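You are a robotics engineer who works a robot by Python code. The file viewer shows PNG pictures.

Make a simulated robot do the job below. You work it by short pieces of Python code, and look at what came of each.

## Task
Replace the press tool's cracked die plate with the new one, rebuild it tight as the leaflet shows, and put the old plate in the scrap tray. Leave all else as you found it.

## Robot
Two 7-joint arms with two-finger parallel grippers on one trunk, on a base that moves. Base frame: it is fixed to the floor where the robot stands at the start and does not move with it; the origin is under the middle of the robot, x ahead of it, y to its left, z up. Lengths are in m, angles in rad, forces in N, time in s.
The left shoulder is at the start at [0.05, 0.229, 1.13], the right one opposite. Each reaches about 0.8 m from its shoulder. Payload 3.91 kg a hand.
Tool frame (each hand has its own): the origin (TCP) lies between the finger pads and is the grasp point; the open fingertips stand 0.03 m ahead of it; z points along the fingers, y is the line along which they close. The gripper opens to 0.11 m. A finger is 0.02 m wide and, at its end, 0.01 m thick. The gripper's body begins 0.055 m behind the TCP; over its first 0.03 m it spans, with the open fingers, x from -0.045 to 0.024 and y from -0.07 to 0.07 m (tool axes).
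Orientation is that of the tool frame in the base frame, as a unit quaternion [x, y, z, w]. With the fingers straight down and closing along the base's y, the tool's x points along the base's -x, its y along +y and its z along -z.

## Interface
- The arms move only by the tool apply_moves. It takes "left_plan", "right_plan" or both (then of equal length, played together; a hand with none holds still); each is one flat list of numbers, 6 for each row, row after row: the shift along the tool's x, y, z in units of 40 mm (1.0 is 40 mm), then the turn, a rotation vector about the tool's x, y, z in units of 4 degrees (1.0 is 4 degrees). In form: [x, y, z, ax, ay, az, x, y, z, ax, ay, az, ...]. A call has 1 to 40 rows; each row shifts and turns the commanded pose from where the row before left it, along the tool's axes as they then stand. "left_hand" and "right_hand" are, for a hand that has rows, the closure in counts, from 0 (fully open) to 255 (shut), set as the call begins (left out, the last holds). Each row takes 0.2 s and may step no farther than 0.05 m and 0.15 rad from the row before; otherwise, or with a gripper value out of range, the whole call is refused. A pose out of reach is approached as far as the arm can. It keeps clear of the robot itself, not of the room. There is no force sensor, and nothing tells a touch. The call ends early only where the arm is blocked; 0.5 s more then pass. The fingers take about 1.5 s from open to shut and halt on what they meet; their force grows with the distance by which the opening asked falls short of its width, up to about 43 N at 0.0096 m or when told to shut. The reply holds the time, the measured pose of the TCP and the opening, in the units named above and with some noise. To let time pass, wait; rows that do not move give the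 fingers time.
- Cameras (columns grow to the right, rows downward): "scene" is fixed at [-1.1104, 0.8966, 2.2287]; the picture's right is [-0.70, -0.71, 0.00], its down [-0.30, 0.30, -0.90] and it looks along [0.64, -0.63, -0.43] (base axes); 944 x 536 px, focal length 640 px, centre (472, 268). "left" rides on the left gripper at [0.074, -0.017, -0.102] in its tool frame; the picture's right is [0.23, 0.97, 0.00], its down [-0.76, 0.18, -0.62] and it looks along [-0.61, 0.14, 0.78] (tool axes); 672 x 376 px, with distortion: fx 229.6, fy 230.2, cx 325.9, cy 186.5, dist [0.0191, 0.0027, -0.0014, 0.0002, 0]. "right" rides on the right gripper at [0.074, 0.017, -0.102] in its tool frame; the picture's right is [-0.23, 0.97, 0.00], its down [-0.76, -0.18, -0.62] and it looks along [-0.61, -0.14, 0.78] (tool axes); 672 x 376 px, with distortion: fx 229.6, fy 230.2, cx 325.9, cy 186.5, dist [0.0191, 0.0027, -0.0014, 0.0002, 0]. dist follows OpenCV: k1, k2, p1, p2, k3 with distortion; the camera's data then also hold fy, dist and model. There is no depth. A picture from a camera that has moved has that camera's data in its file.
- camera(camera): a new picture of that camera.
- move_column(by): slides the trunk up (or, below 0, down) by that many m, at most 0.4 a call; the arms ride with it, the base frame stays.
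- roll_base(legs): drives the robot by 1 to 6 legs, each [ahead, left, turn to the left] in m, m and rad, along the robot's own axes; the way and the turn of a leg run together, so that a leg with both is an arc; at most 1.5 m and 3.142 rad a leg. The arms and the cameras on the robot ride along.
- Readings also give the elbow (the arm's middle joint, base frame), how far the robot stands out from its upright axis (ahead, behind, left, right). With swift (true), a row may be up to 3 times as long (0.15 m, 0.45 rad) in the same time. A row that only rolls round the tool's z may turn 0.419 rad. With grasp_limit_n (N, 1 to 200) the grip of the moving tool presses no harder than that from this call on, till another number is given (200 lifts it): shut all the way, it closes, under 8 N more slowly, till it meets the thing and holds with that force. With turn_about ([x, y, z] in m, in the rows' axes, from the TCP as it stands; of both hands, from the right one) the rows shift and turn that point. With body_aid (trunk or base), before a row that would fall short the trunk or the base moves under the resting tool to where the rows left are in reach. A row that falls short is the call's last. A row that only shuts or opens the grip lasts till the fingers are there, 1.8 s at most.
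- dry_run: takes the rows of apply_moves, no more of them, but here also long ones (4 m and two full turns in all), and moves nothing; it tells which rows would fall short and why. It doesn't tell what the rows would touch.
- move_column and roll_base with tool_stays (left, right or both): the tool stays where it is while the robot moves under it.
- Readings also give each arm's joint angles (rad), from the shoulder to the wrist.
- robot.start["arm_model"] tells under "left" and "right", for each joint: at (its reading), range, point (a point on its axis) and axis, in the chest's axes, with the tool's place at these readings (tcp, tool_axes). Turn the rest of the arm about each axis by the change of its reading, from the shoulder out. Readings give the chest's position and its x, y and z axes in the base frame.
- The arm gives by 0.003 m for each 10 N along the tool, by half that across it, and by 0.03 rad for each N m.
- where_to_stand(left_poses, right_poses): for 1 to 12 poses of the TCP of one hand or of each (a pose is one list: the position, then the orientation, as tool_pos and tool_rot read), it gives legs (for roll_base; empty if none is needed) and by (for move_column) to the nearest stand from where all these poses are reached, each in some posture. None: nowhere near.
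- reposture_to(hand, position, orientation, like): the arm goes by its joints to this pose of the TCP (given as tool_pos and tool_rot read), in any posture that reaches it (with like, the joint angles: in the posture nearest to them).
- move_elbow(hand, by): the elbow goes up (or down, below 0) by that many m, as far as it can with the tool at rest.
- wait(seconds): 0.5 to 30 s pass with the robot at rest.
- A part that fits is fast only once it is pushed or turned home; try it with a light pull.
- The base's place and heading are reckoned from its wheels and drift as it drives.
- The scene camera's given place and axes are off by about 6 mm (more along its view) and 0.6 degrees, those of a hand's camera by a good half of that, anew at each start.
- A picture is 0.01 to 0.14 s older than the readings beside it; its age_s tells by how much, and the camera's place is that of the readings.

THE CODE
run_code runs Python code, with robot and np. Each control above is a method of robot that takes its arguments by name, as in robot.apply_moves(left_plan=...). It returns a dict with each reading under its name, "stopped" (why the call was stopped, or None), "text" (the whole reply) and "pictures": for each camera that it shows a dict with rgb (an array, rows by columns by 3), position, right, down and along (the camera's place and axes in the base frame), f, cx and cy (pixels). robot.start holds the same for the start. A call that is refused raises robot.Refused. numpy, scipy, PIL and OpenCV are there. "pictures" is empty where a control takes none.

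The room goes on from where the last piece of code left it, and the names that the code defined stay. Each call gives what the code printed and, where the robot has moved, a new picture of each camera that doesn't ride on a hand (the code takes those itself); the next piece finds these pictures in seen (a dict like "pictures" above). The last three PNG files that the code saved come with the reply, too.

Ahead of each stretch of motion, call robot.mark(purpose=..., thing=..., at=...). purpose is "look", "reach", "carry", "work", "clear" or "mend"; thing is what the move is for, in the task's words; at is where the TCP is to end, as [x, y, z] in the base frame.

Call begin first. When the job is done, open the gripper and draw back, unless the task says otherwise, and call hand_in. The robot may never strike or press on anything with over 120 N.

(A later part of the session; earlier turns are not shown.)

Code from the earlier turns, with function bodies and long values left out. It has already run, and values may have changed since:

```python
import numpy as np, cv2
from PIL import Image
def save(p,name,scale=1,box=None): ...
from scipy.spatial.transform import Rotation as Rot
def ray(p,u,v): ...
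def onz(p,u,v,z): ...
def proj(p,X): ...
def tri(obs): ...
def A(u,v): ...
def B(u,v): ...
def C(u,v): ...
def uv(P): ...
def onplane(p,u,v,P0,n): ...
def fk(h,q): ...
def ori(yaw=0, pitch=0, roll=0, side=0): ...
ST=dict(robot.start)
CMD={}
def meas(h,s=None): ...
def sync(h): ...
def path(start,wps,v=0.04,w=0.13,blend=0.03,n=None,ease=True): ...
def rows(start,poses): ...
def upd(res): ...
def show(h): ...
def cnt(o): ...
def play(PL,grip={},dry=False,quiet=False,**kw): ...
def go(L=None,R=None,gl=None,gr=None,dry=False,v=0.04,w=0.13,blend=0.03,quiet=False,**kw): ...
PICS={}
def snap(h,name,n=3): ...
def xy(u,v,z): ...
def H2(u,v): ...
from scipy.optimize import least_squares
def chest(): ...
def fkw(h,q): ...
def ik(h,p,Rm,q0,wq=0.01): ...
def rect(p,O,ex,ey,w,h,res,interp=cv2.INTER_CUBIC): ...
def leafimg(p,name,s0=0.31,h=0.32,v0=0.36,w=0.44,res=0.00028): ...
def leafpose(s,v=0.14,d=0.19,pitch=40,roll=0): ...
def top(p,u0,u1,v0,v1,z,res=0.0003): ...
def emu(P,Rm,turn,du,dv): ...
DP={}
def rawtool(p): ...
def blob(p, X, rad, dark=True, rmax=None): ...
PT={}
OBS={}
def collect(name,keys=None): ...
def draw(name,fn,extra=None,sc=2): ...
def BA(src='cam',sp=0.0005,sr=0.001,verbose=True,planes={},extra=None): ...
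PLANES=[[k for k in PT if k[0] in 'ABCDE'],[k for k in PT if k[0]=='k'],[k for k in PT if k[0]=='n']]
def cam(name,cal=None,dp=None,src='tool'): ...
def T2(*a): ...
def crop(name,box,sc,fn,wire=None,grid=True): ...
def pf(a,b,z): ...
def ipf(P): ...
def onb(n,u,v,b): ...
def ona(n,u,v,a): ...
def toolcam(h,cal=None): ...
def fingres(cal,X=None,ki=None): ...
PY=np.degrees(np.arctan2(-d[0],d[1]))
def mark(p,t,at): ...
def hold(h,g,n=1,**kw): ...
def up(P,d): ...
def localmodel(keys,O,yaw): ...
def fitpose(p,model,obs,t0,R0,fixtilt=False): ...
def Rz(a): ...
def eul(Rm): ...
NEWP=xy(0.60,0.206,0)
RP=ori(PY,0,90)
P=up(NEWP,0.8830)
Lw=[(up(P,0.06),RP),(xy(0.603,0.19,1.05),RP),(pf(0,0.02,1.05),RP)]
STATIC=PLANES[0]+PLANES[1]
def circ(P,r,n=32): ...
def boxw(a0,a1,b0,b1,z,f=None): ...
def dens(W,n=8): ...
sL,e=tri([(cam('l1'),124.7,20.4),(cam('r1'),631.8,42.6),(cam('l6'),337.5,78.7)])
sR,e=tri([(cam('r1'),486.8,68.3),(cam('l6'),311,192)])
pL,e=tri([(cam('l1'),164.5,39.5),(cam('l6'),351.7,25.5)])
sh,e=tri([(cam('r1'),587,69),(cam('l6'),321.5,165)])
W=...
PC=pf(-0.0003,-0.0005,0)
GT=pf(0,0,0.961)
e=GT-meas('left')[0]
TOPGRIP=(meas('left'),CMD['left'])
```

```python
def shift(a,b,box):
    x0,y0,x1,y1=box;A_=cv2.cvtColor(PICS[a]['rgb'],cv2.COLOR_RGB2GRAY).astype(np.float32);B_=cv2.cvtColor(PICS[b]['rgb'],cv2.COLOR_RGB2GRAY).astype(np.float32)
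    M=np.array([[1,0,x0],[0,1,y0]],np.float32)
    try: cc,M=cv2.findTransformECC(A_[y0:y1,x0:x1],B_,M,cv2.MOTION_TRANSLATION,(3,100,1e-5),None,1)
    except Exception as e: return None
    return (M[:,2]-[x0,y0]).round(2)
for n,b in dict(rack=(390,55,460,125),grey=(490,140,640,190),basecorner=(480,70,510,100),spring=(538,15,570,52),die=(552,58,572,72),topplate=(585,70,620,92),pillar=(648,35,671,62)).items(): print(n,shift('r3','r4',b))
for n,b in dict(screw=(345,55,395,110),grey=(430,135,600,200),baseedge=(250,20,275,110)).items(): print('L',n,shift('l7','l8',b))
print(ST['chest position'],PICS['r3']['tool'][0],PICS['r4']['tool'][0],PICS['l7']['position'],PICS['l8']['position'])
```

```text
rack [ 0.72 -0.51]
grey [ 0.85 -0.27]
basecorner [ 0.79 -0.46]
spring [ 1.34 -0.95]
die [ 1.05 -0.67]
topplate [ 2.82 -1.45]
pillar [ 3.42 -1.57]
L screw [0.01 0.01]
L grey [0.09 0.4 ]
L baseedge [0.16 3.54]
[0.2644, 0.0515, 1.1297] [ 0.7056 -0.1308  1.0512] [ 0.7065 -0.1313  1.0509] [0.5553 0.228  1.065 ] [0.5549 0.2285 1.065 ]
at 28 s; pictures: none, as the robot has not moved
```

```python
z0=meas('left')[0][2]
mark('work','upper half of the press tool',up(GT,0.013))
for i in range(2):
    go(L=[(up(CMD['left'][0],0.0025),None,0.003)],v=0.003)
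    if meas('left')[0][2]-z0>0.0015: break
snap('left','l9',4);snap('right','r5',4)
for n,b in dict(rack=(390,55,460,125),grey=(490,140,640,190),basecorner=(480,70,510,100),spring=(538,15,570,52),die=(552,58,572,72),topplate=(585,70,620,92),pillar=(648,35,671,62)).items(): print(n,shift('r3','r5',b))
for n,b in dict(screw=(345,55,395,110),grey=(430,135,600,200)).items(): print('L',n,shift('l7','l9',b))
Image.fromarray(np.hstack([crop('r3',(470,0,672,120),4,None),crop('r5',(470,0,672,120),4,None)])).save('a.png')
print(ST['chest position'])
```

```text
left t=28.0 pos [0.5852 0.1589 0.9613] err mm [ -0.8   0.4 -10.2] rot err deg [ 0.    0.   -0.04] open 0.056 q [ 1.62  0.39 -1.55  2.05  1.63 -1.59  0.01]
left t=28.5 pos [0.5851 0.1589 0.9614] err mm [ -0.9   0.4 -12.6] rot err deg [0.   0.   0.03] open 0.056 q [ 1.62  0.39 -1.54  2.05  1.63 -1.59  0.01]
rack [ 0.68 -1.01]
grey [ 1.13 -0.44]
basecorner [ 0.92 -0.92]
spring [ 1.71 -1.78]
die [ 1.38 -1.24]
topplate [ 3.61 -2.57]
pillar [ 4.6  -2.79]
L screw [0.01 0.01]
L grey [0.78 1.01]
[0.2644, 0.0521, 1.13]
at 28 s; pictures: scene, a.png
```

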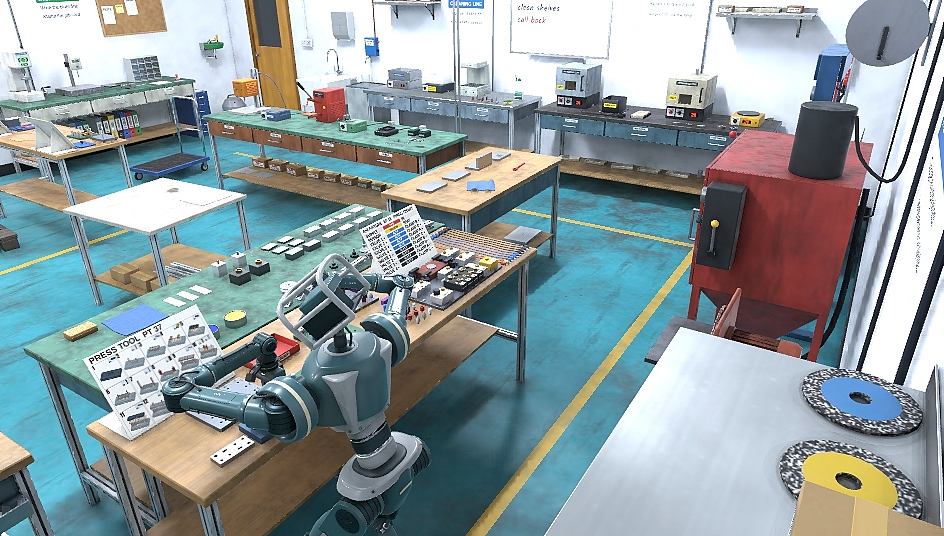

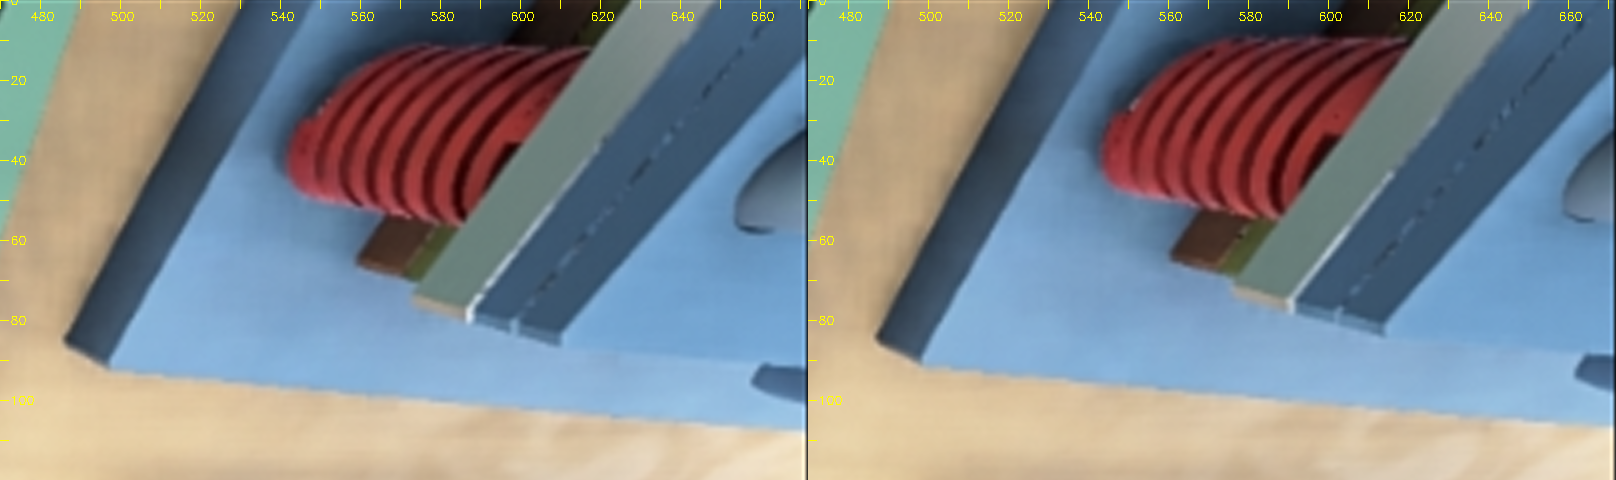

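```python
mark('clear','upper half of the press tool',GT)
go(L=[(TOPGRIP[1][0],None,0.008)],v=0.008)
hold('left',cnt(0.078))
sync('left');sync('right')
LW=pf(0.0,0.24,1.05)
KEY=PT['k03']+(PT['k03']-PT['k02']);print(uv(KEY))
a=onz(cam('r2'),284.5,128,0.989);b=onz(cam('r2'),296,203.5,0.989);print(uv(a),uv(b));d=b-a;KY=np.degrees(np.arctan2(d[1],d[0]));print(KY)
KT=(a+b)/2
Rw=[(np.array([KT[0],KT[1],1.035]),ori(KY))]
Lw=[(up(GT,0.075),RP),(pf(0,0.06,1.05),RP),(LW,RP)]
mark('reach','hex key',Rw[0][0])
go(L=Lw,R=Rw,gr=cnt(0.045))
snap('right','r6',6);crop('r6',(230,60,430,240),6,'a.png')
print(collect('r6',STATIC).keys())
```

```text
left t=29.3 pos [0.585  0.1588 0.9613] err mm [-1.   0.3  0.3] rot err deg [ 0.01 -0.16  0.03] open 0.056 q [ 1.62  0.39 -1.55  2.04  1.63 -1.59  0.01]
left t=30.1 pos [0.5849 0.1594 0.9623] err mm [-1.1  0.9  1.3] rot err deg [ 0.01 -0.16  0.03] open 0.0776 q [ 1.62  0.39 -1.54  2.05  1.63 -1.59  0.01]
[ 0.6941 -0.3257  0.8707]
[ 0.6564 -0.3235  0.989 ] [ 0.7329 -0.3185  0.989 ]
17.141063995158113
left t=32.4 pos [0.5454 0.3939 1.0512] err mm [-2.2 -1.5  1.2] rot err deg [-0.07 -0.09  0.03] open 0.0776 q [ 1.69  1.15 -1.31  2.14  1.82 -1.84 -0.61]
right t=32.4 pos [ 0.7502 -0.15    1.0343] err mm [ 0.1  1.3 -0.7] rot err deg [-0.02  0.11  0.58] open 0.0452 q [ 1.67  1.12 -1.39  1.87 -1.45  1.82 -2.44]
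dict_keys(['A4', 'A3', 'A2', 'A1', 'B4', 'B3', 'B2', 'B1', 'C3', 'C2', 'C1', 'D1', 'k00', 'k01', 'k02', 'k03', 'k13'])
at 32 s; pictures: scene, a.png
```

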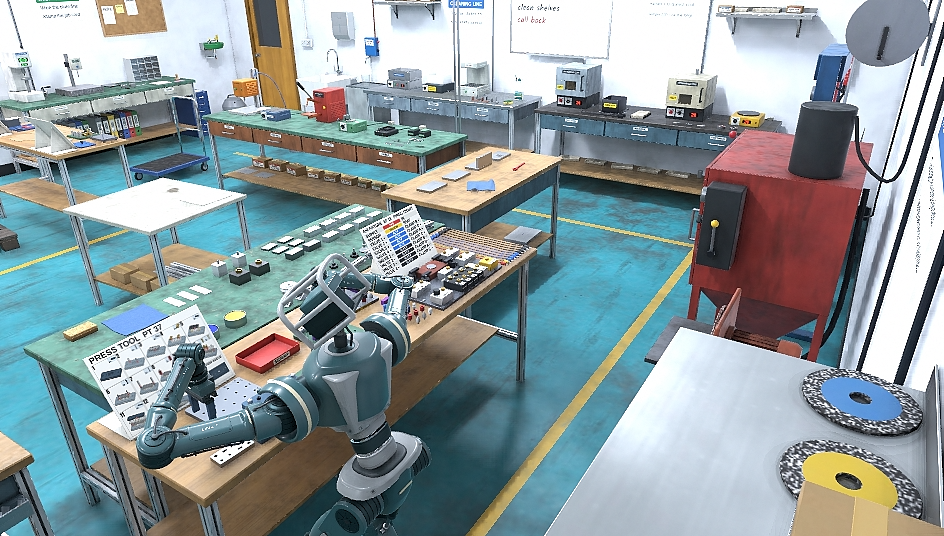

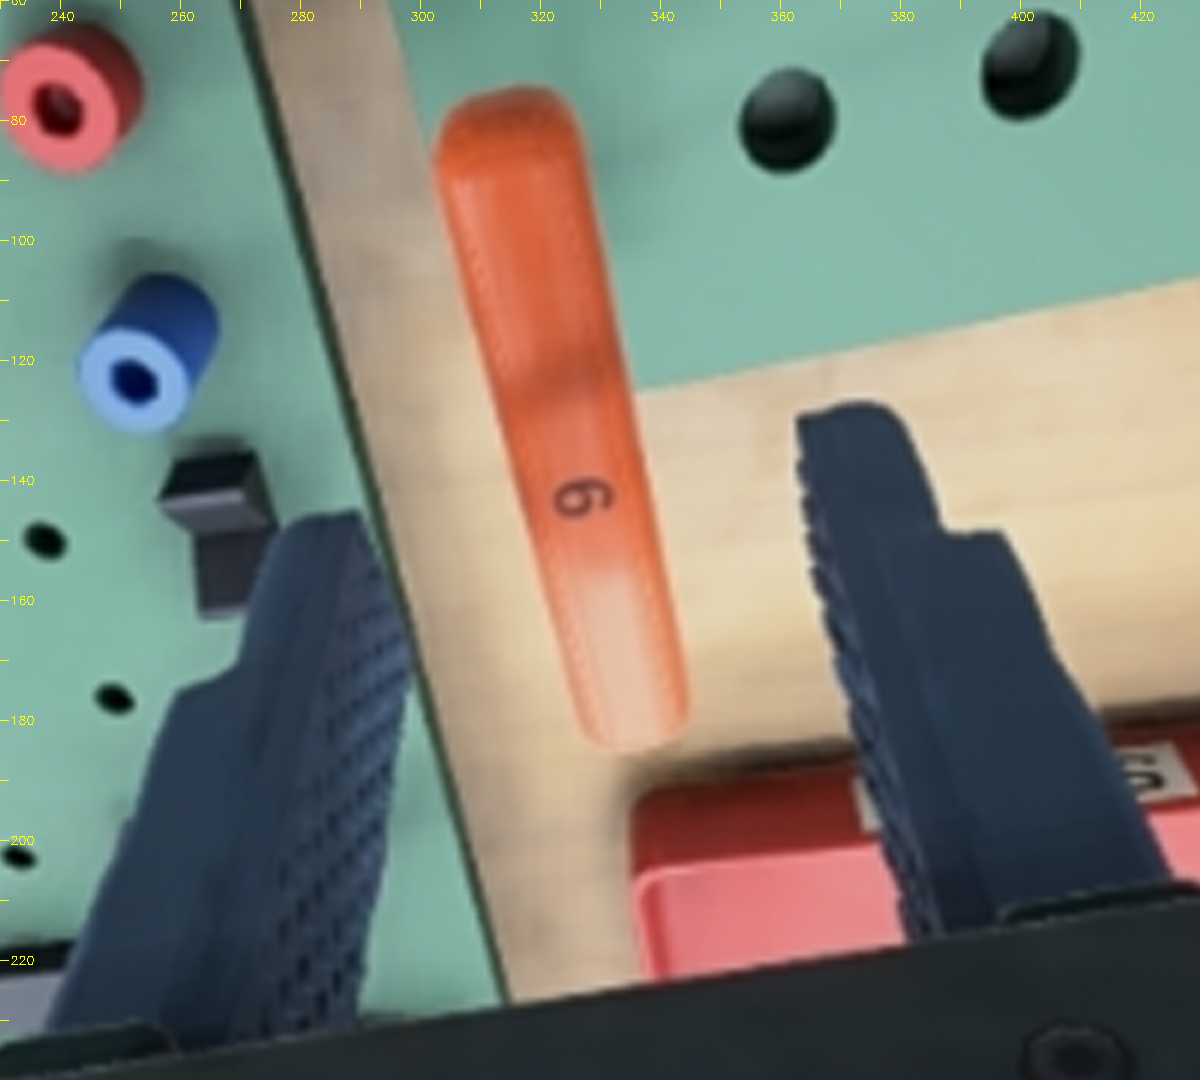

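```python
def locate(name,keys=None,verbose=True):
    # refine one picture's pose on the known holes
    collect(name,keys or STATIC);o={k:U for k,U in OBS[name].items() if k in STATIC}
    if len(o)<2: return None
    X=np.array([PT[k] for k in o]);U=np.array(list(o.values()))
    f=lambda d:np.r_[(proj(cam(name,dp=d),X)-U).ravel()/0.15,d/np.r_[[.0005]*3,[.001]*3]]
    s=least_squares(f,np.zeros(6),x_scale=0.001,loss='soft_l1');DP[name]=s.x
    if verbose: print(name,len(o),'dp',(s.x[:3]*1000).round(2),np.degrees(s.x[3:]).round(2),'rms %.2f'%(np.sqrt((s.fun[:-6]**2).mean())*.15))
    return s.x
locate('r6')
print(uv(tri([(cam('r6'),335.5,184.5),(cam('r2'),296.5,204),(cam('r1'),249,220.5)])[0]))
p=cam('r6')
for z in (0.987,0.99): print('6',uv(onz(p,327.3,143,z)),'ends',uv(onz(p,314.5,82,z)),uv(onz(p,335.5,184.5,z)),'sides',uv(onz(p,315.6,135,z-.003)),uv(onz(p,337.7,131,z-.003)))
def width(name,row,x0,x1):
    g=PICS[name]['rgb'][row,x0:x1,1].astype(float);bg=np.linspace(g[0],g[-1],len(g));w=np.clip((bg-g)/(bg-g.min()),0,1);return w.sum(),(w*np.arange(x0,x1)).sum()/w.sum()
for n,rws,x0,x1 in (('r2',(121,122,123),295,306),('r1',(153,154),243,257)):
    for rw in rws:
        w,c=width(n,rw,x0,x1);a=onz(cam(n),c-w/2,rw,0.88);b=onz(cam(n),c+w/2,rw,0.88);print(n,rw,round(w,2),np.linalg.norm(b-a))
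Image.fromarray(np.hstack([crop('r2',(285,105,315,145),16,None),crop('r1',(235,138,265,178),16,None)])).save('a.png')
def topv(name,P,W,res=0.00005):
    # plan view in press axes: up = away from the robot
    ex=pf(0,-1,0)-pf(0,0,0);ey=pf(-1,0,0)-pf(0,0,0)
    return rect(cam(name),np.array(P)-ex*W-ey*W,ex,ey,2*W+res/2,2*W+res/2,res)
locate('l7');
Image.fromarray(np.hstack([topv('l7',pf(0,.054,.9745),.009),topv('l6',pf(0,.054,.9745),.009),topv('l6',pf(0,-.054,.9745),.009),topv('r1',pf(0,-.054,.9745),.009)])).save('b.png')
```

```text
r6 17 dp [ 0.04 -0.99 -0.04] [ 0.03 -0.04 -0.09] rms 0.07
[ 0.7368 -0.3199  0.9855]
6 [ 0.6982 -0.3219  0.987 ] ends [ 0.6572 -0.3237  0.987 ] [ 0.736  -0.3207  0.987 ] sides [ 0.6923 -0.3294  0.984 ] [ 0.6916 -0.3136  0.984 ]
6 [ 0.6966 -0.3217  0.99  ] ends [ 0.6565 -0.3235  0.99  ] [ 0.7337 -0.3206  0.99  ] sides [ 0.6909 -0.3291  0.987 ] [ 0.6902 -0.3136  0.987 ]
r2 121 4.29 0.005273181938818737
r2 122 4.22 0.005198492816877047
r2 123 4.19 0.005172741095177452
r1 153 4.09 0.006533180058297127
r1 154 3.95 0.006333179425418483
l7 15 dp [-0.16  0.02 -0.08] [ 0.    0.01 -0.01] rms 0.07
at 32 s; pictures: a.png, b.png
```

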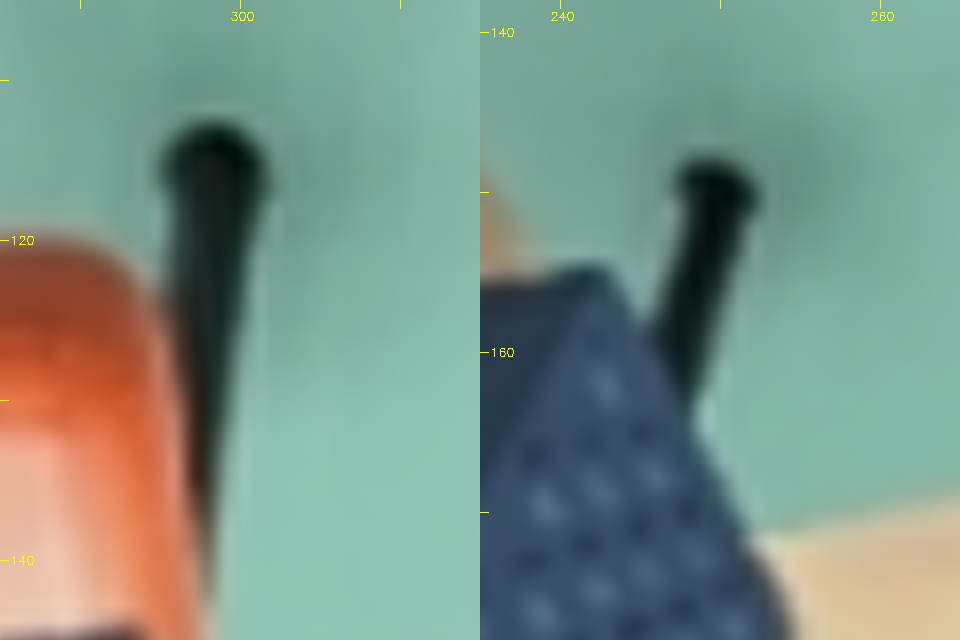

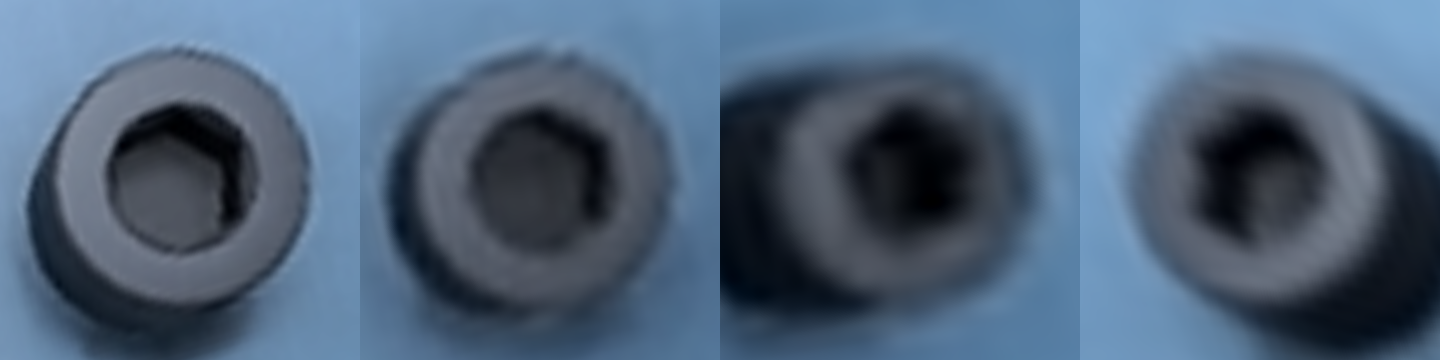

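```python
HC=xy(0.6958,-0.3216,0.988);ax=(HC-KEY);ax/=np.linalg.norm(ax)
def tilt_to(ax): 
    c=np.cross([0,0,1.],ax);return Rot.from_rotvec(c).as_matrix()
RK=tilt_to(ax)@ori(16.3);GK=HC-ax*0.003
def vsync(h,name=None):
    sync(h)
    if name and name in DP:
        d=DP[name]*0.7;CMD[h]=(CMD[h][0]+d[:3],Rot.from_rotvec(d[3:]).as_matrix()@CMD[h][1])
vsync('right','r6')
mark('reach','hex key',GK)
go(R=[(GK+ax*0.025,RK),(GK,RK,0.02)],gr=cnt(0.036))
hold('right',255)
snap('right','r7',4);locate('r7');KEYGRIP=cam('r7')['T']
KL=0.133
SR=pf(0,-0.054,0.9745)
Rw=[(CMD['right'][0]+ax*0.035,RK,0.018),(xy(0.67,-0.25,1.12),ori(PY+3)),(up(SR,KL+0.014),ori(PY))]
go(R=Rw,dry=True)
for rl in (-60,0,60,120,180,240): print(rl,ik('right',up(SR,KL),ori(PY,0,rl),np.r_[ST['right_joint angles'][:6],-1.6+np.radians(rl)])[0].round(2))
crop('r7',(230,60,430,240),5,'a.png')
```

```text
right t=33.5 pos [ 0.7504 -0.1513  0.9855] err mm [-1.   0.4  0.5] rot err deg [-0.11  0.03 -0.2 ] open 0.0361 q [ 1.58  1.13 -1.44  1.9  -1.54  1.74 -2.41]
right t=34.2 pos [ 0.7504 -0.1515  0.9853] err mm [-1.   0.2  0.3] rot err deg [-0.11  0.03 -0.2 ] open 0.0153 q [ 1.58  1.13 -1.44  1.9  -1.54  1.74 -2.41]
r7 10 dp [-0.91 -0.08 -0.23] [ 0.03  0.02 -0.13] rms 0.09
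12 rows: every row is in reach
-60 [ 1.85  0.35 -1.31  1.91 -1.2   1.81 -2.47]
0 [ 1.85  0.35 -1.31  1.91 -1.2   1.81 -1.43]
60 [ 1.85  0.35 -1.31  1.91 -1.2   1.81 -0.38]
120 [ 1.85  0.35 -1.31  1.91 -1.2   1.81  0.67]
180 [ 1.85  0.35 -1.31  1.91 -1.2   1.81  1.72]
240 [ 1.85  0.35 -1.31  1.91 -1.2   1.81  2.76]
at 34 s; pictures: scene, a.png
```

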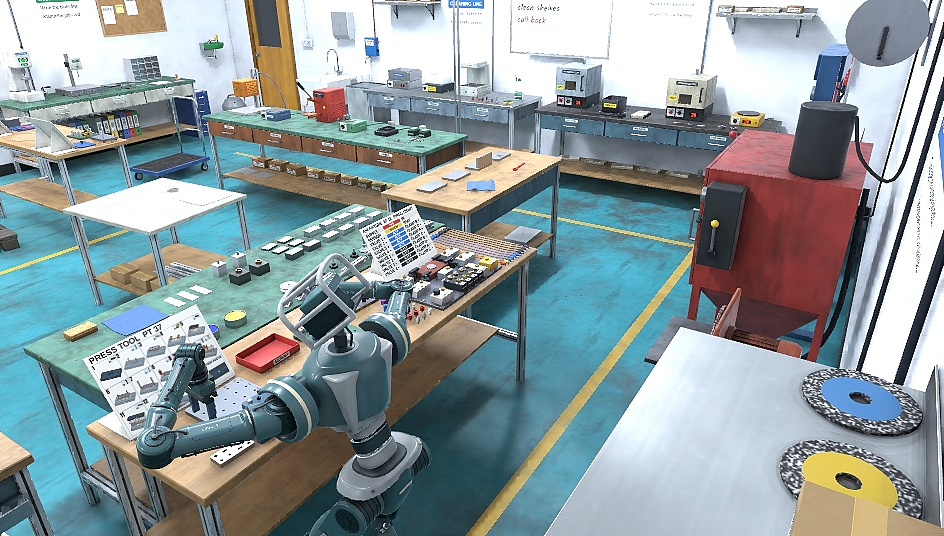

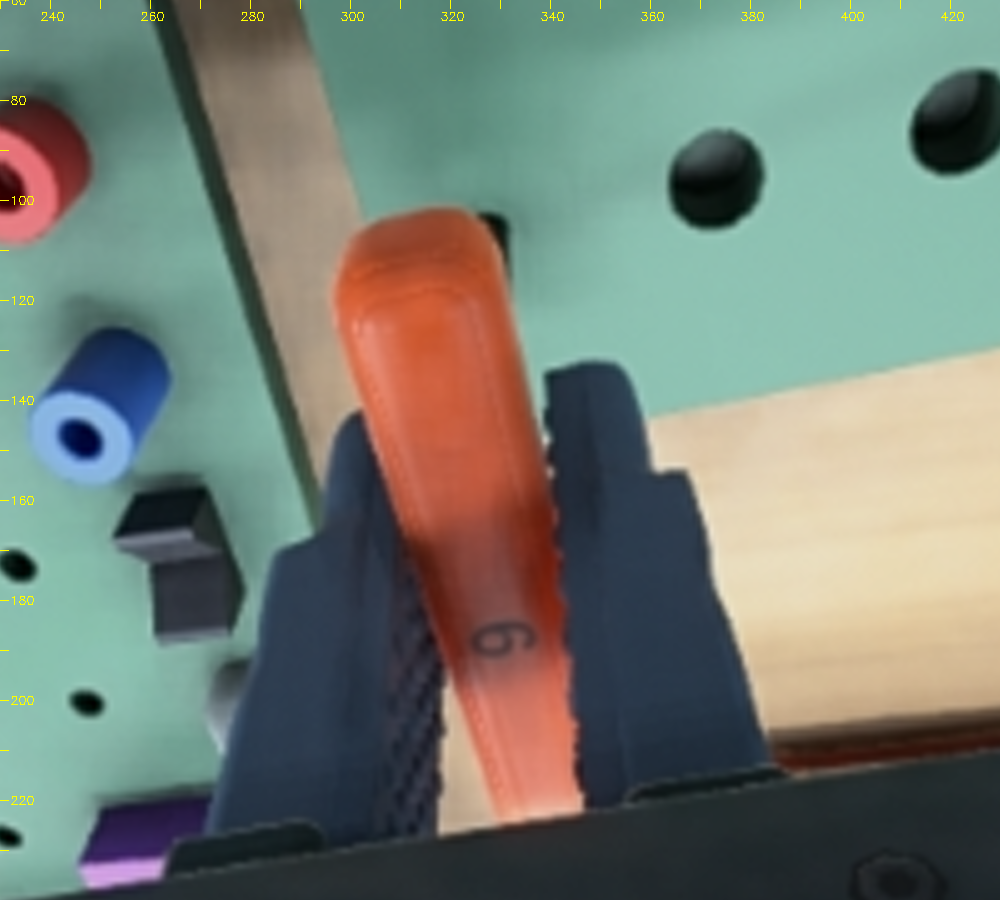

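```python
tp,Rt=KEYGRIP
print('hole in tool',Rt.T@(KEY-tp),'label',onz(toolcam('right'),330.5,187.5,-0.003))
P0=CMD['right'][0]
Rw=[(P0+ax*0.04,RK,0.018),(xy(0.685,-0.28,1.10),ori(PY,0,45)),(xy(0.65,-0.17,1.135),ori(PY,0,140)),(up(SR,KL+0.016),ori(PY,0,240))]
go(R=Rw,dry=True,w=0.145)
mark('carry','hex key',Rw[-1][0])
go(R=Rw,w=0.145,blend=0.05)
snap('right','r8',8);locate('r8');crop('r8',(0,0,672,260),2.2,'a.png');crop('r8',(295,70,365,130),14,'b.png')
```

```text
hole in tool [-0.0019 -0.0005  0.1144] label [-0.0036 -0.     -0.003 ]
33 rows: every row is in reach
right t=41.4 pos [0.5944 0.1045 1.1216] err mm [-0.3 -0.7 -1.9] rot err deg [ 0.1  -0.05 -0.14] open 0.0153 q [ 2.35  0.36 -1.8   1.87 -0.86  1.45  2.52]
r8 19 dp [ 1.83 -0.54  1.4 ] [-0.01 -0.06 -0.14] rms 0.05
at 41 s; pictures: scene, a.png, b.png
```

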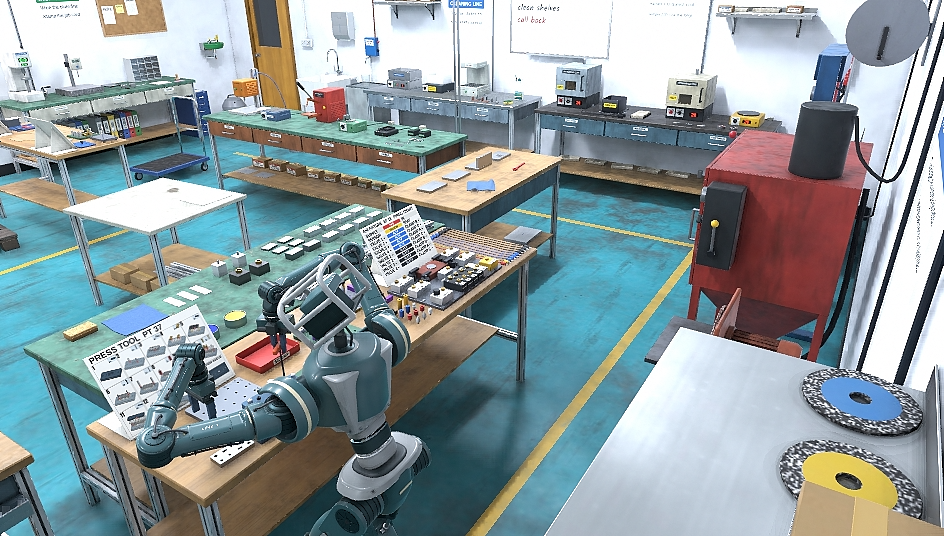

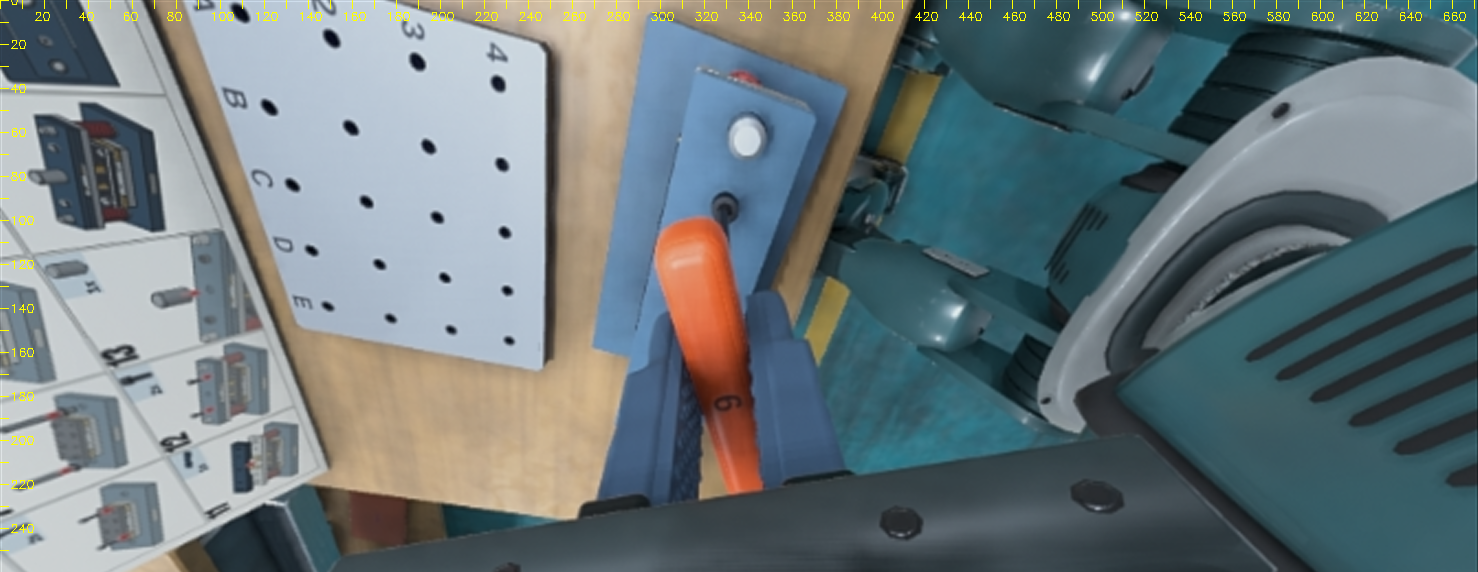

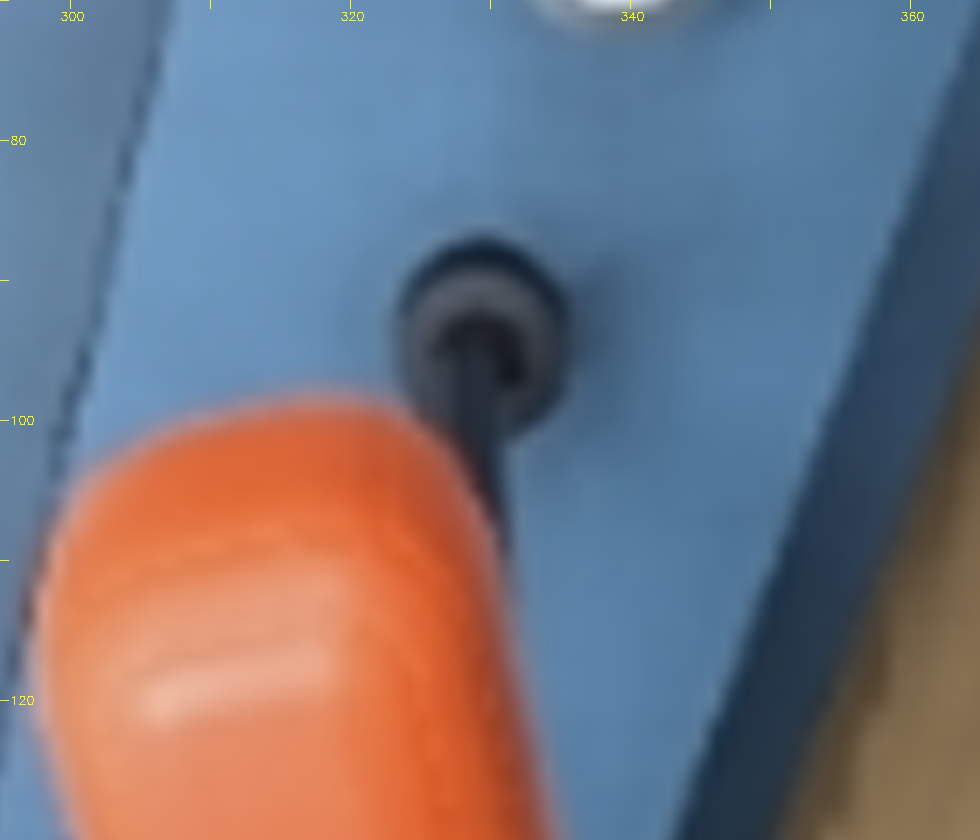

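```python
BA('tool',planes=PLANES,extra=fingres,sp=0.0007,sr=0.0012)
def refit_press():
    global PC,PY
    sL,e=tri([(cam('l1'),124.7,20.4),(cam('r1'),631.8,42.6),(cam('l6'),337.5,78.7),(cam('l7'),368.7,86.3)]);sR,e2=tri([(cam('r1'),486.8,68.3),(cam('l6'),311,191.5)])
    pL,e3=tri([(cam('l1'),164.5,39.5),(cam('l6'),351.7,25.5)]);pR,e4=tri([(cam('r1'),451.3,79.5),(cam('r8'),339.3,62.3)])
    print([ipf(x) for x in (pL,sL,sR,pR)],np.round(e4,4));return pL,sL,sR,pR
pts=refit_press()
def enh(o,lo=10,hi=110): return np.clip((o.astype(float)-lo)*255/(hi-lo),0,255).astype(np.uint8)
snap('right','r8b',24)
o=enh(crop('r8b',(318,83,342,113),28,None));sc=snap('scene','s3',8)
Image.fromarray(np.hstack([o,crop('s3',(268,335,298,395),14,None)])).save('a.png')
for L in (0.127,0.13,0.133,0.136): print(L,proj(toolcam('right'),[-0.0019,-0.0005,L]))
tp,Rt=cam('r7')['T'];KEY=PT['k03']+(PT['k03']-PT['k02']);print('hole in tool',Rt.T@(KEY-tp),KEY[2],cam('r8')['T'][0])
```

```text
cost 28.25035436935974
left [-0.03 -2.67 -1.56] [0.1  0.19 0.35] sd [0.28 0.25 0.4 ] [0.05 0.07 0.07]
right [-1.27 -2.56  2.19] [ 0.06  0.03 -0.33] sd [0.29 0.27 0.42] [0.06 0.07 0.07]
l1 18 rms px 0.05 [-0.16 -0.54 -0.28] [-0.03 -0.02  0.03] []
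r1 19 rms px 0.05 [-0.3   0.36 -0.05] [-0.01  0.01  0.04] []
l2 19 rms px 0.05 [-0.05 -0.66  0.24] [ 0.01  0.04 -0.03] []
r2 21 rms px 0.05 [-0.09  0.26 -0.21] [ 0.   -0.    0.07] []
l3 4 rms px 0.02 [-0.77 -0.17  0.13] [0. 0. 0.] []
l4 4 rms px 0.06 [0.61 0.62 0.16] [ 0.01 -0.02 -0.01] []
l6 17 rms px 0.04 [ 0.37  0.69 -0.23] [-0.01  0.01  0.01] []
r6 17 rms px 0.05 [ 0.16 -0.66  0.01] [ 0.02 -0.04 -0.01] []
l7 15 rms px 0.04 [-0.17  0.18 -0.12] [0.   0.01 0.  ] []
r7 10 rms px 0.04 [-0.79  0.15 -0.16] [ 0.02  0.02 -0.04] []
r8 19 rms px 0.04 [ 1.56 -0.25  0.54] [-0.01 -0.05 -0.06] []
[array([0.0001, 0.0864, 0.984 ]), array([-0.0003,  0.0542,  0.9746]), array([ 0.    , -0.0536,  0.9742]), array([ 0.0002, -0.0872,  0.9841])] [0.0002 0.0002]
0.127 [[327.6793 102.4965]]
0.13 [[327.6646 101.4554]]
0.133 [[327.6501 100.4353]]
0.136 [[327.6359  99.4356]]
hole in tool [-0.002  -0.0005  0.1145] 0.8706844326541764 [0.596  0.1043 1.1221]
at 41 s; pictures: a.png
```

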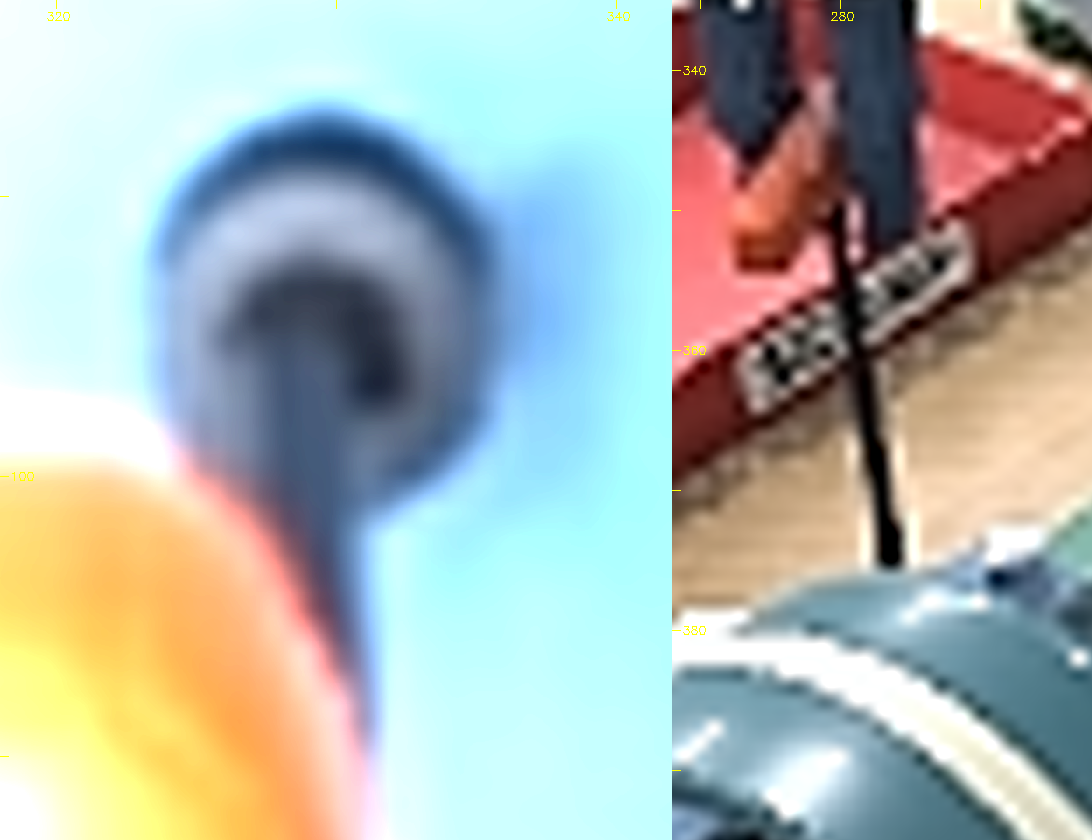

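```python
sR,e=tri([(cam('r1'),486.8,68.3),(cam('l6'),311,191.5),(cam('r8'),329.7,94.8)]);print(ipf(sR),e)
SR=pf(0,-0.054,0.9744);SL=pf(0,0.054,0.9744)
TIP=np.array([-0.0015,-0.0003,0.136])
def vs(h,name): CMD[h]=cam(name)['T']
def keypose(S,roll,dz=0): 
    Rm=ori(PY,0,roll);return up(S,dz)-Rm@TIP,Rm
vs('right','r8')
mark('work','top screw (right)',keypose(SR,240,0.001)[0])
go(R=[keypose(SR,240,0.0015)+(0.005,)])
snap('right','r9',16);locate('r9');tp,Rt=cam('r9')['T'];print('tip off mm',(ipf(tp+Rt@TIP)-ipf(SR))*1000)
def tipwire(name,TIP):
    tp,Rt=cam(name)['T'];t=np.radians(np.arange(7)*60);return (np.c_[TIP[0]+.00346*np.cos(t),TIP[1]+.00346*np.sin(t),0*t+TIP[2]]@Rt.T+tp,(255,60,60))
Image.fromarray(np.hstack([enh(crop('r9',(316,85,340,113),26,None)),enh(crop('r9',(316,85,340,113),26,None,[circ(SR,.0065),tipwire('r9',TIP)]))])).save('a.png')
```

```text
[-0.0003 -0.054   0.9742] [0.0003466520054172598, 0.0007677770768607148, 0.0007576414132000735]
right t=42.6 pos [0.5945 0.1059 1.113 ] err mm [-0.9  2.1  1.1] rot err deg [ 0.1  -0.05 -0.03] open 0.0153 q [ 2.34  0.35 -1.8   1.89 -0.87  1.43  2.53]
r9 19 dp [ 0.57 -1.66  0.28] [-0.07 -0.03 -0.09] rms 0.04
tip off mm [-0.0143  0.527   2.8758]
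at 43 s; pictures: scene, a.png
```

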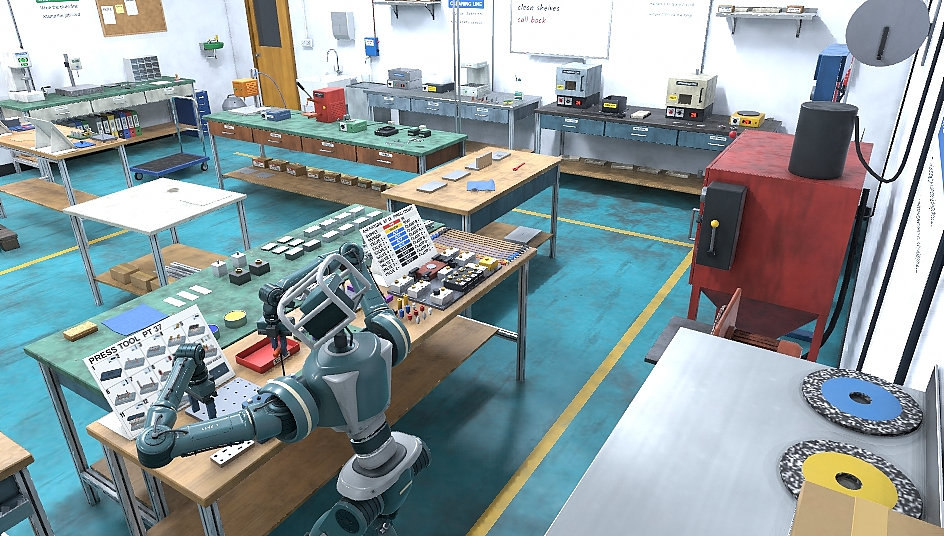

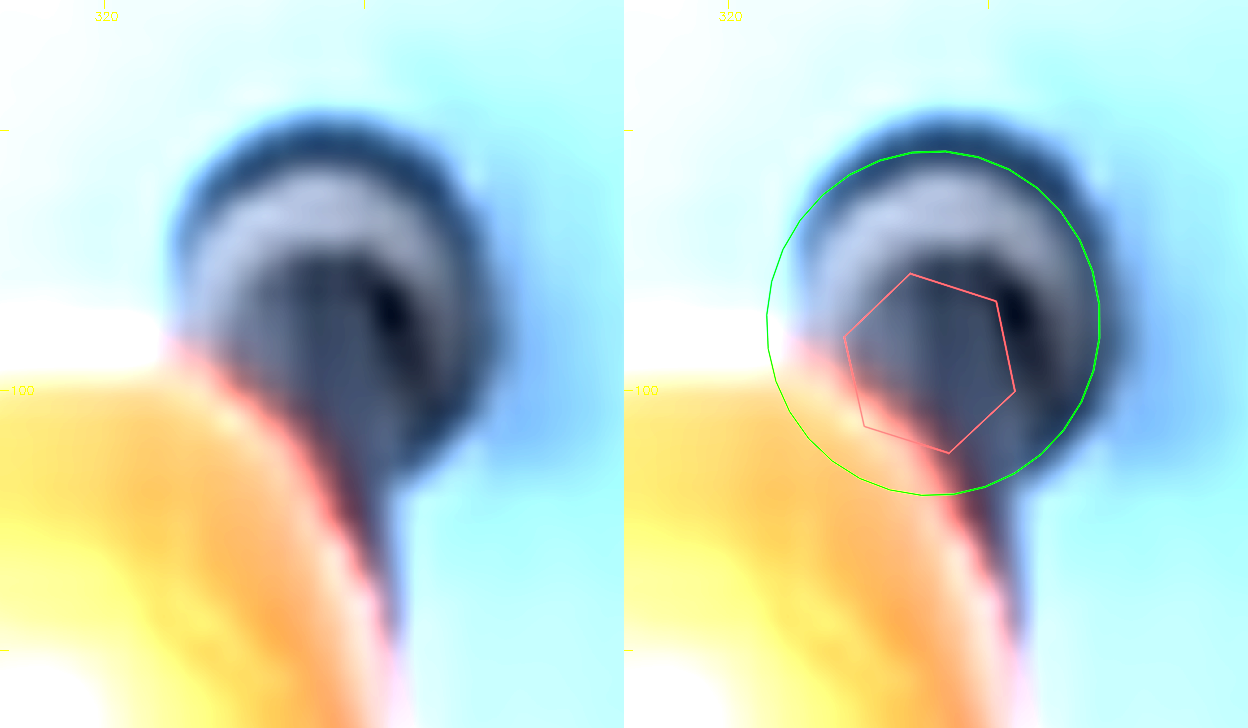

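```python
SR=onz(cam('r9'),328.6,97.6,0.9744);print(ipf(SR))
def tipoff(name,S,TIP_=None):
    tp,Rt=cam(name)['T'];d=(ipf(tp+Rt@(TIP if TIP_ is None else TIP_))-ipf(S))*1000;print(name,'tip off mm',d.round(2));return d
vs('right','r9')
mark('work','top screw (right)',keypose(SR,240,-0.005)[0])
go(R=[keypose(SR,240,0.001)+(0.003,),keypose(SR,240,-0.0055)+(0.003,)],blend=0)
snap('right','r10',12);locate('r10');tipoff('r10',SR)
Image.fromarray(np.hstack([enh(crop('r10',(316,85,340,113),20,None)),enh(crop('r10',(316,85,340,113),20,None,[circ(SR,.0065),tipwire('r10',TIP)]))])).save('a.png')
```

```text
[-0.0007 -0.0542  0.9744]
right t=43.6 pos [0.5937 0.1043 1.1084] err mm [-1.   0.8  3.5] rot err deg [0.26 0.01 0.38] open 0.0153 q [ 2.33  0.36 -1.81  1.9  -0.88  1.42  2.52]
r10 19 dp [ 0.96 -0.66  0.07] [-0.04  0.   -0.03] rms 0.06
r10 tip off mm [ 0.05  0.61 -1.92]
at 44 s; pictures: scene, a.png
```

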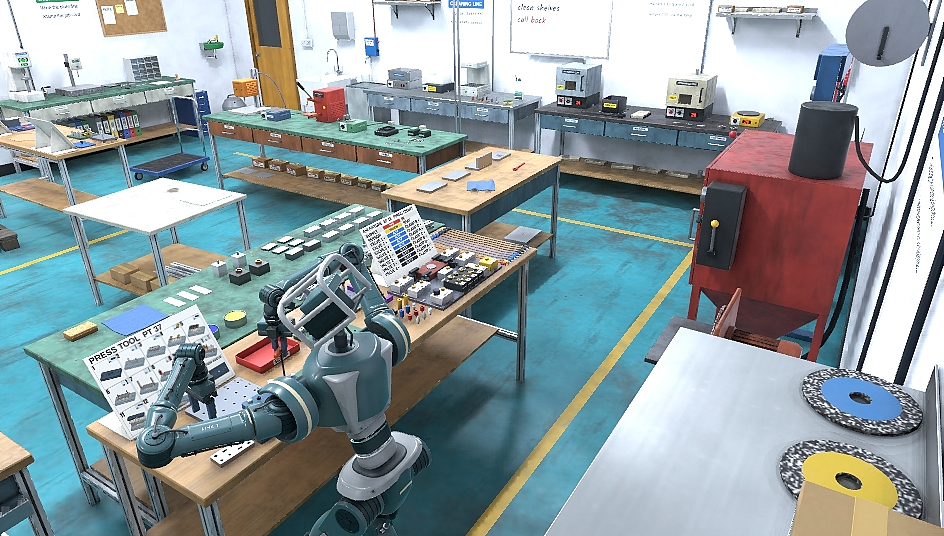

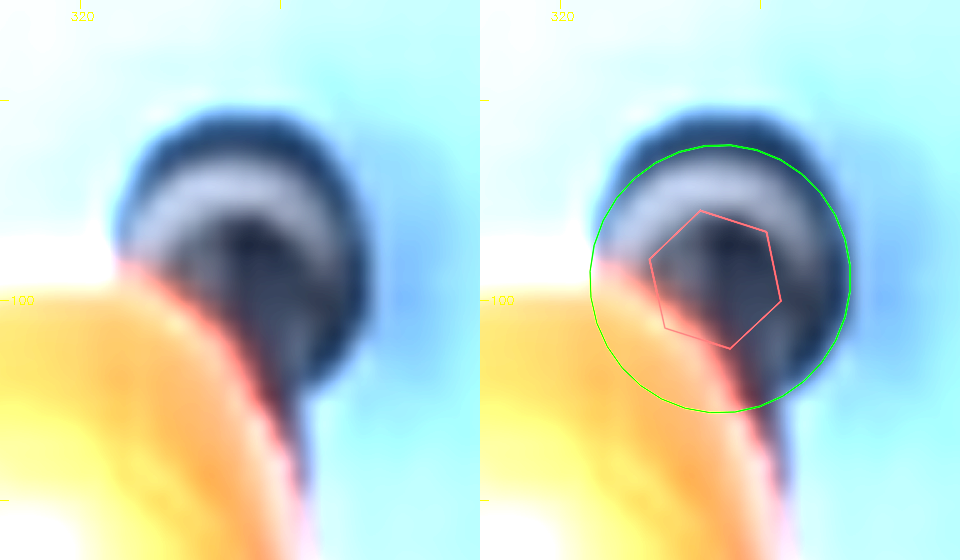

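```python
ROLL={'right':240.}
def rollang(Rm): # roll of a downward tool relative to the press frame, -180..180
    M=ori(PY).T@Rm;return np.degrees(np.arctan2(M[1,0],M[0,0]))
def lag(h): return np.degrees(Rot.from_matrix(CMD[h][1].T@meas(h)[1]).as_rotvec()[2])
def turn(h,deg,dz=0,step=8,tip=None,**kw):
    tip=TIP if tip is None else tip;p,Rm=CMD[h];c=p+Rm@tip;n=int(np.ceil(abs(deg)/step));o=[]
    for i in range(1,n+1):
        Q=Rm@Rz(deg*i/n);o.append((up(c,dz*i/n)-Q@tip,Q))
    ROLL[h]=ROLL.get(h,0)+deg
    return play({h:o},**kw)
for i in range(2):
    turn('right',-14,step=7);print('lag',lag('right'))
    snap('right','r11',4);locate('r11');tipoff('r11',SR)
try: print(robot.dry_run(right_plan=[0,0,0,0,0,-5.9]*3,turn_about=[float(x) for x in TIP])['text'])
except Exception as e: print(e)
```

```text
right t=44.4 pos [0.5942 0.1046 1.1084] err mm [-0.8  0.9  3.5] rot err deg [ 0.11  0.33 -0.19] open 0.0153 q [ 2.28  0.36 -1.76  1.9  -0.91  1.45  2.31]
lag 0.1887257263553396
r11 14 dp [ 1.37 -0.33  0.32] [-0.02 -0.03 -0.12] rms 0.06
r11 tip off mm [ 0.    0.74 -1.67]
right t=45.3 pos [0.5942 0.1043 1.1084] err mm [-1.   0.3  3.5] rot err deg [ 0.29  0.29 -0.17] open 0.0153 q [ 2.24  0.37 -1.72  1.9  -0.94  1.48  2.09]
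lag 0.1670369881809282
r11 14 dp [ 0.03 -0.76  5.64] [-0.5  -0.22  0.02] rms 26.91
r11 tip off mm [-1.3  -0.77  3.64]
every row is in reach
at 45 s; pictures: scene
```

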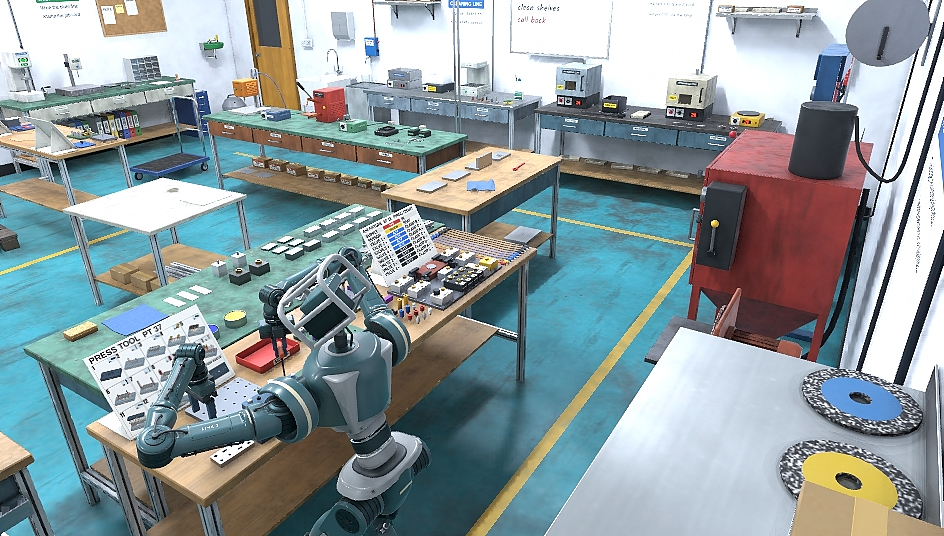

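```python
_snap=snap
def snap(h,name,n=3):
    OBS.pop(name,None);DP.pop(name,None);return _snap(h,name,n)
snap('right','r11',40);locate('r11');tipoff('r11',SR)
Image.fromarray(np.hstack([enh(crop(n,(316,85,340,113),24,None),10,140) for n in ('r9','r10','r11')])).save('a.png')
print(shift('r9','r11',(300,100,335,150)),shift('r7','r11',(315,175,345,200)))
snap('scene','s4',12);crop('s4',(255,320,315,395),12,'b.png')
```

```text
r11 10 dp [ 1.45 -0.17  0.18] [-0.01 -0.05 -0.02] rms 0.08
r11 tip off mm [-0.04  0.78 -1.8 ]
[0.64 0.09] [-2.13  1.22]
at 45 s; pictures: a.png, b.png
```

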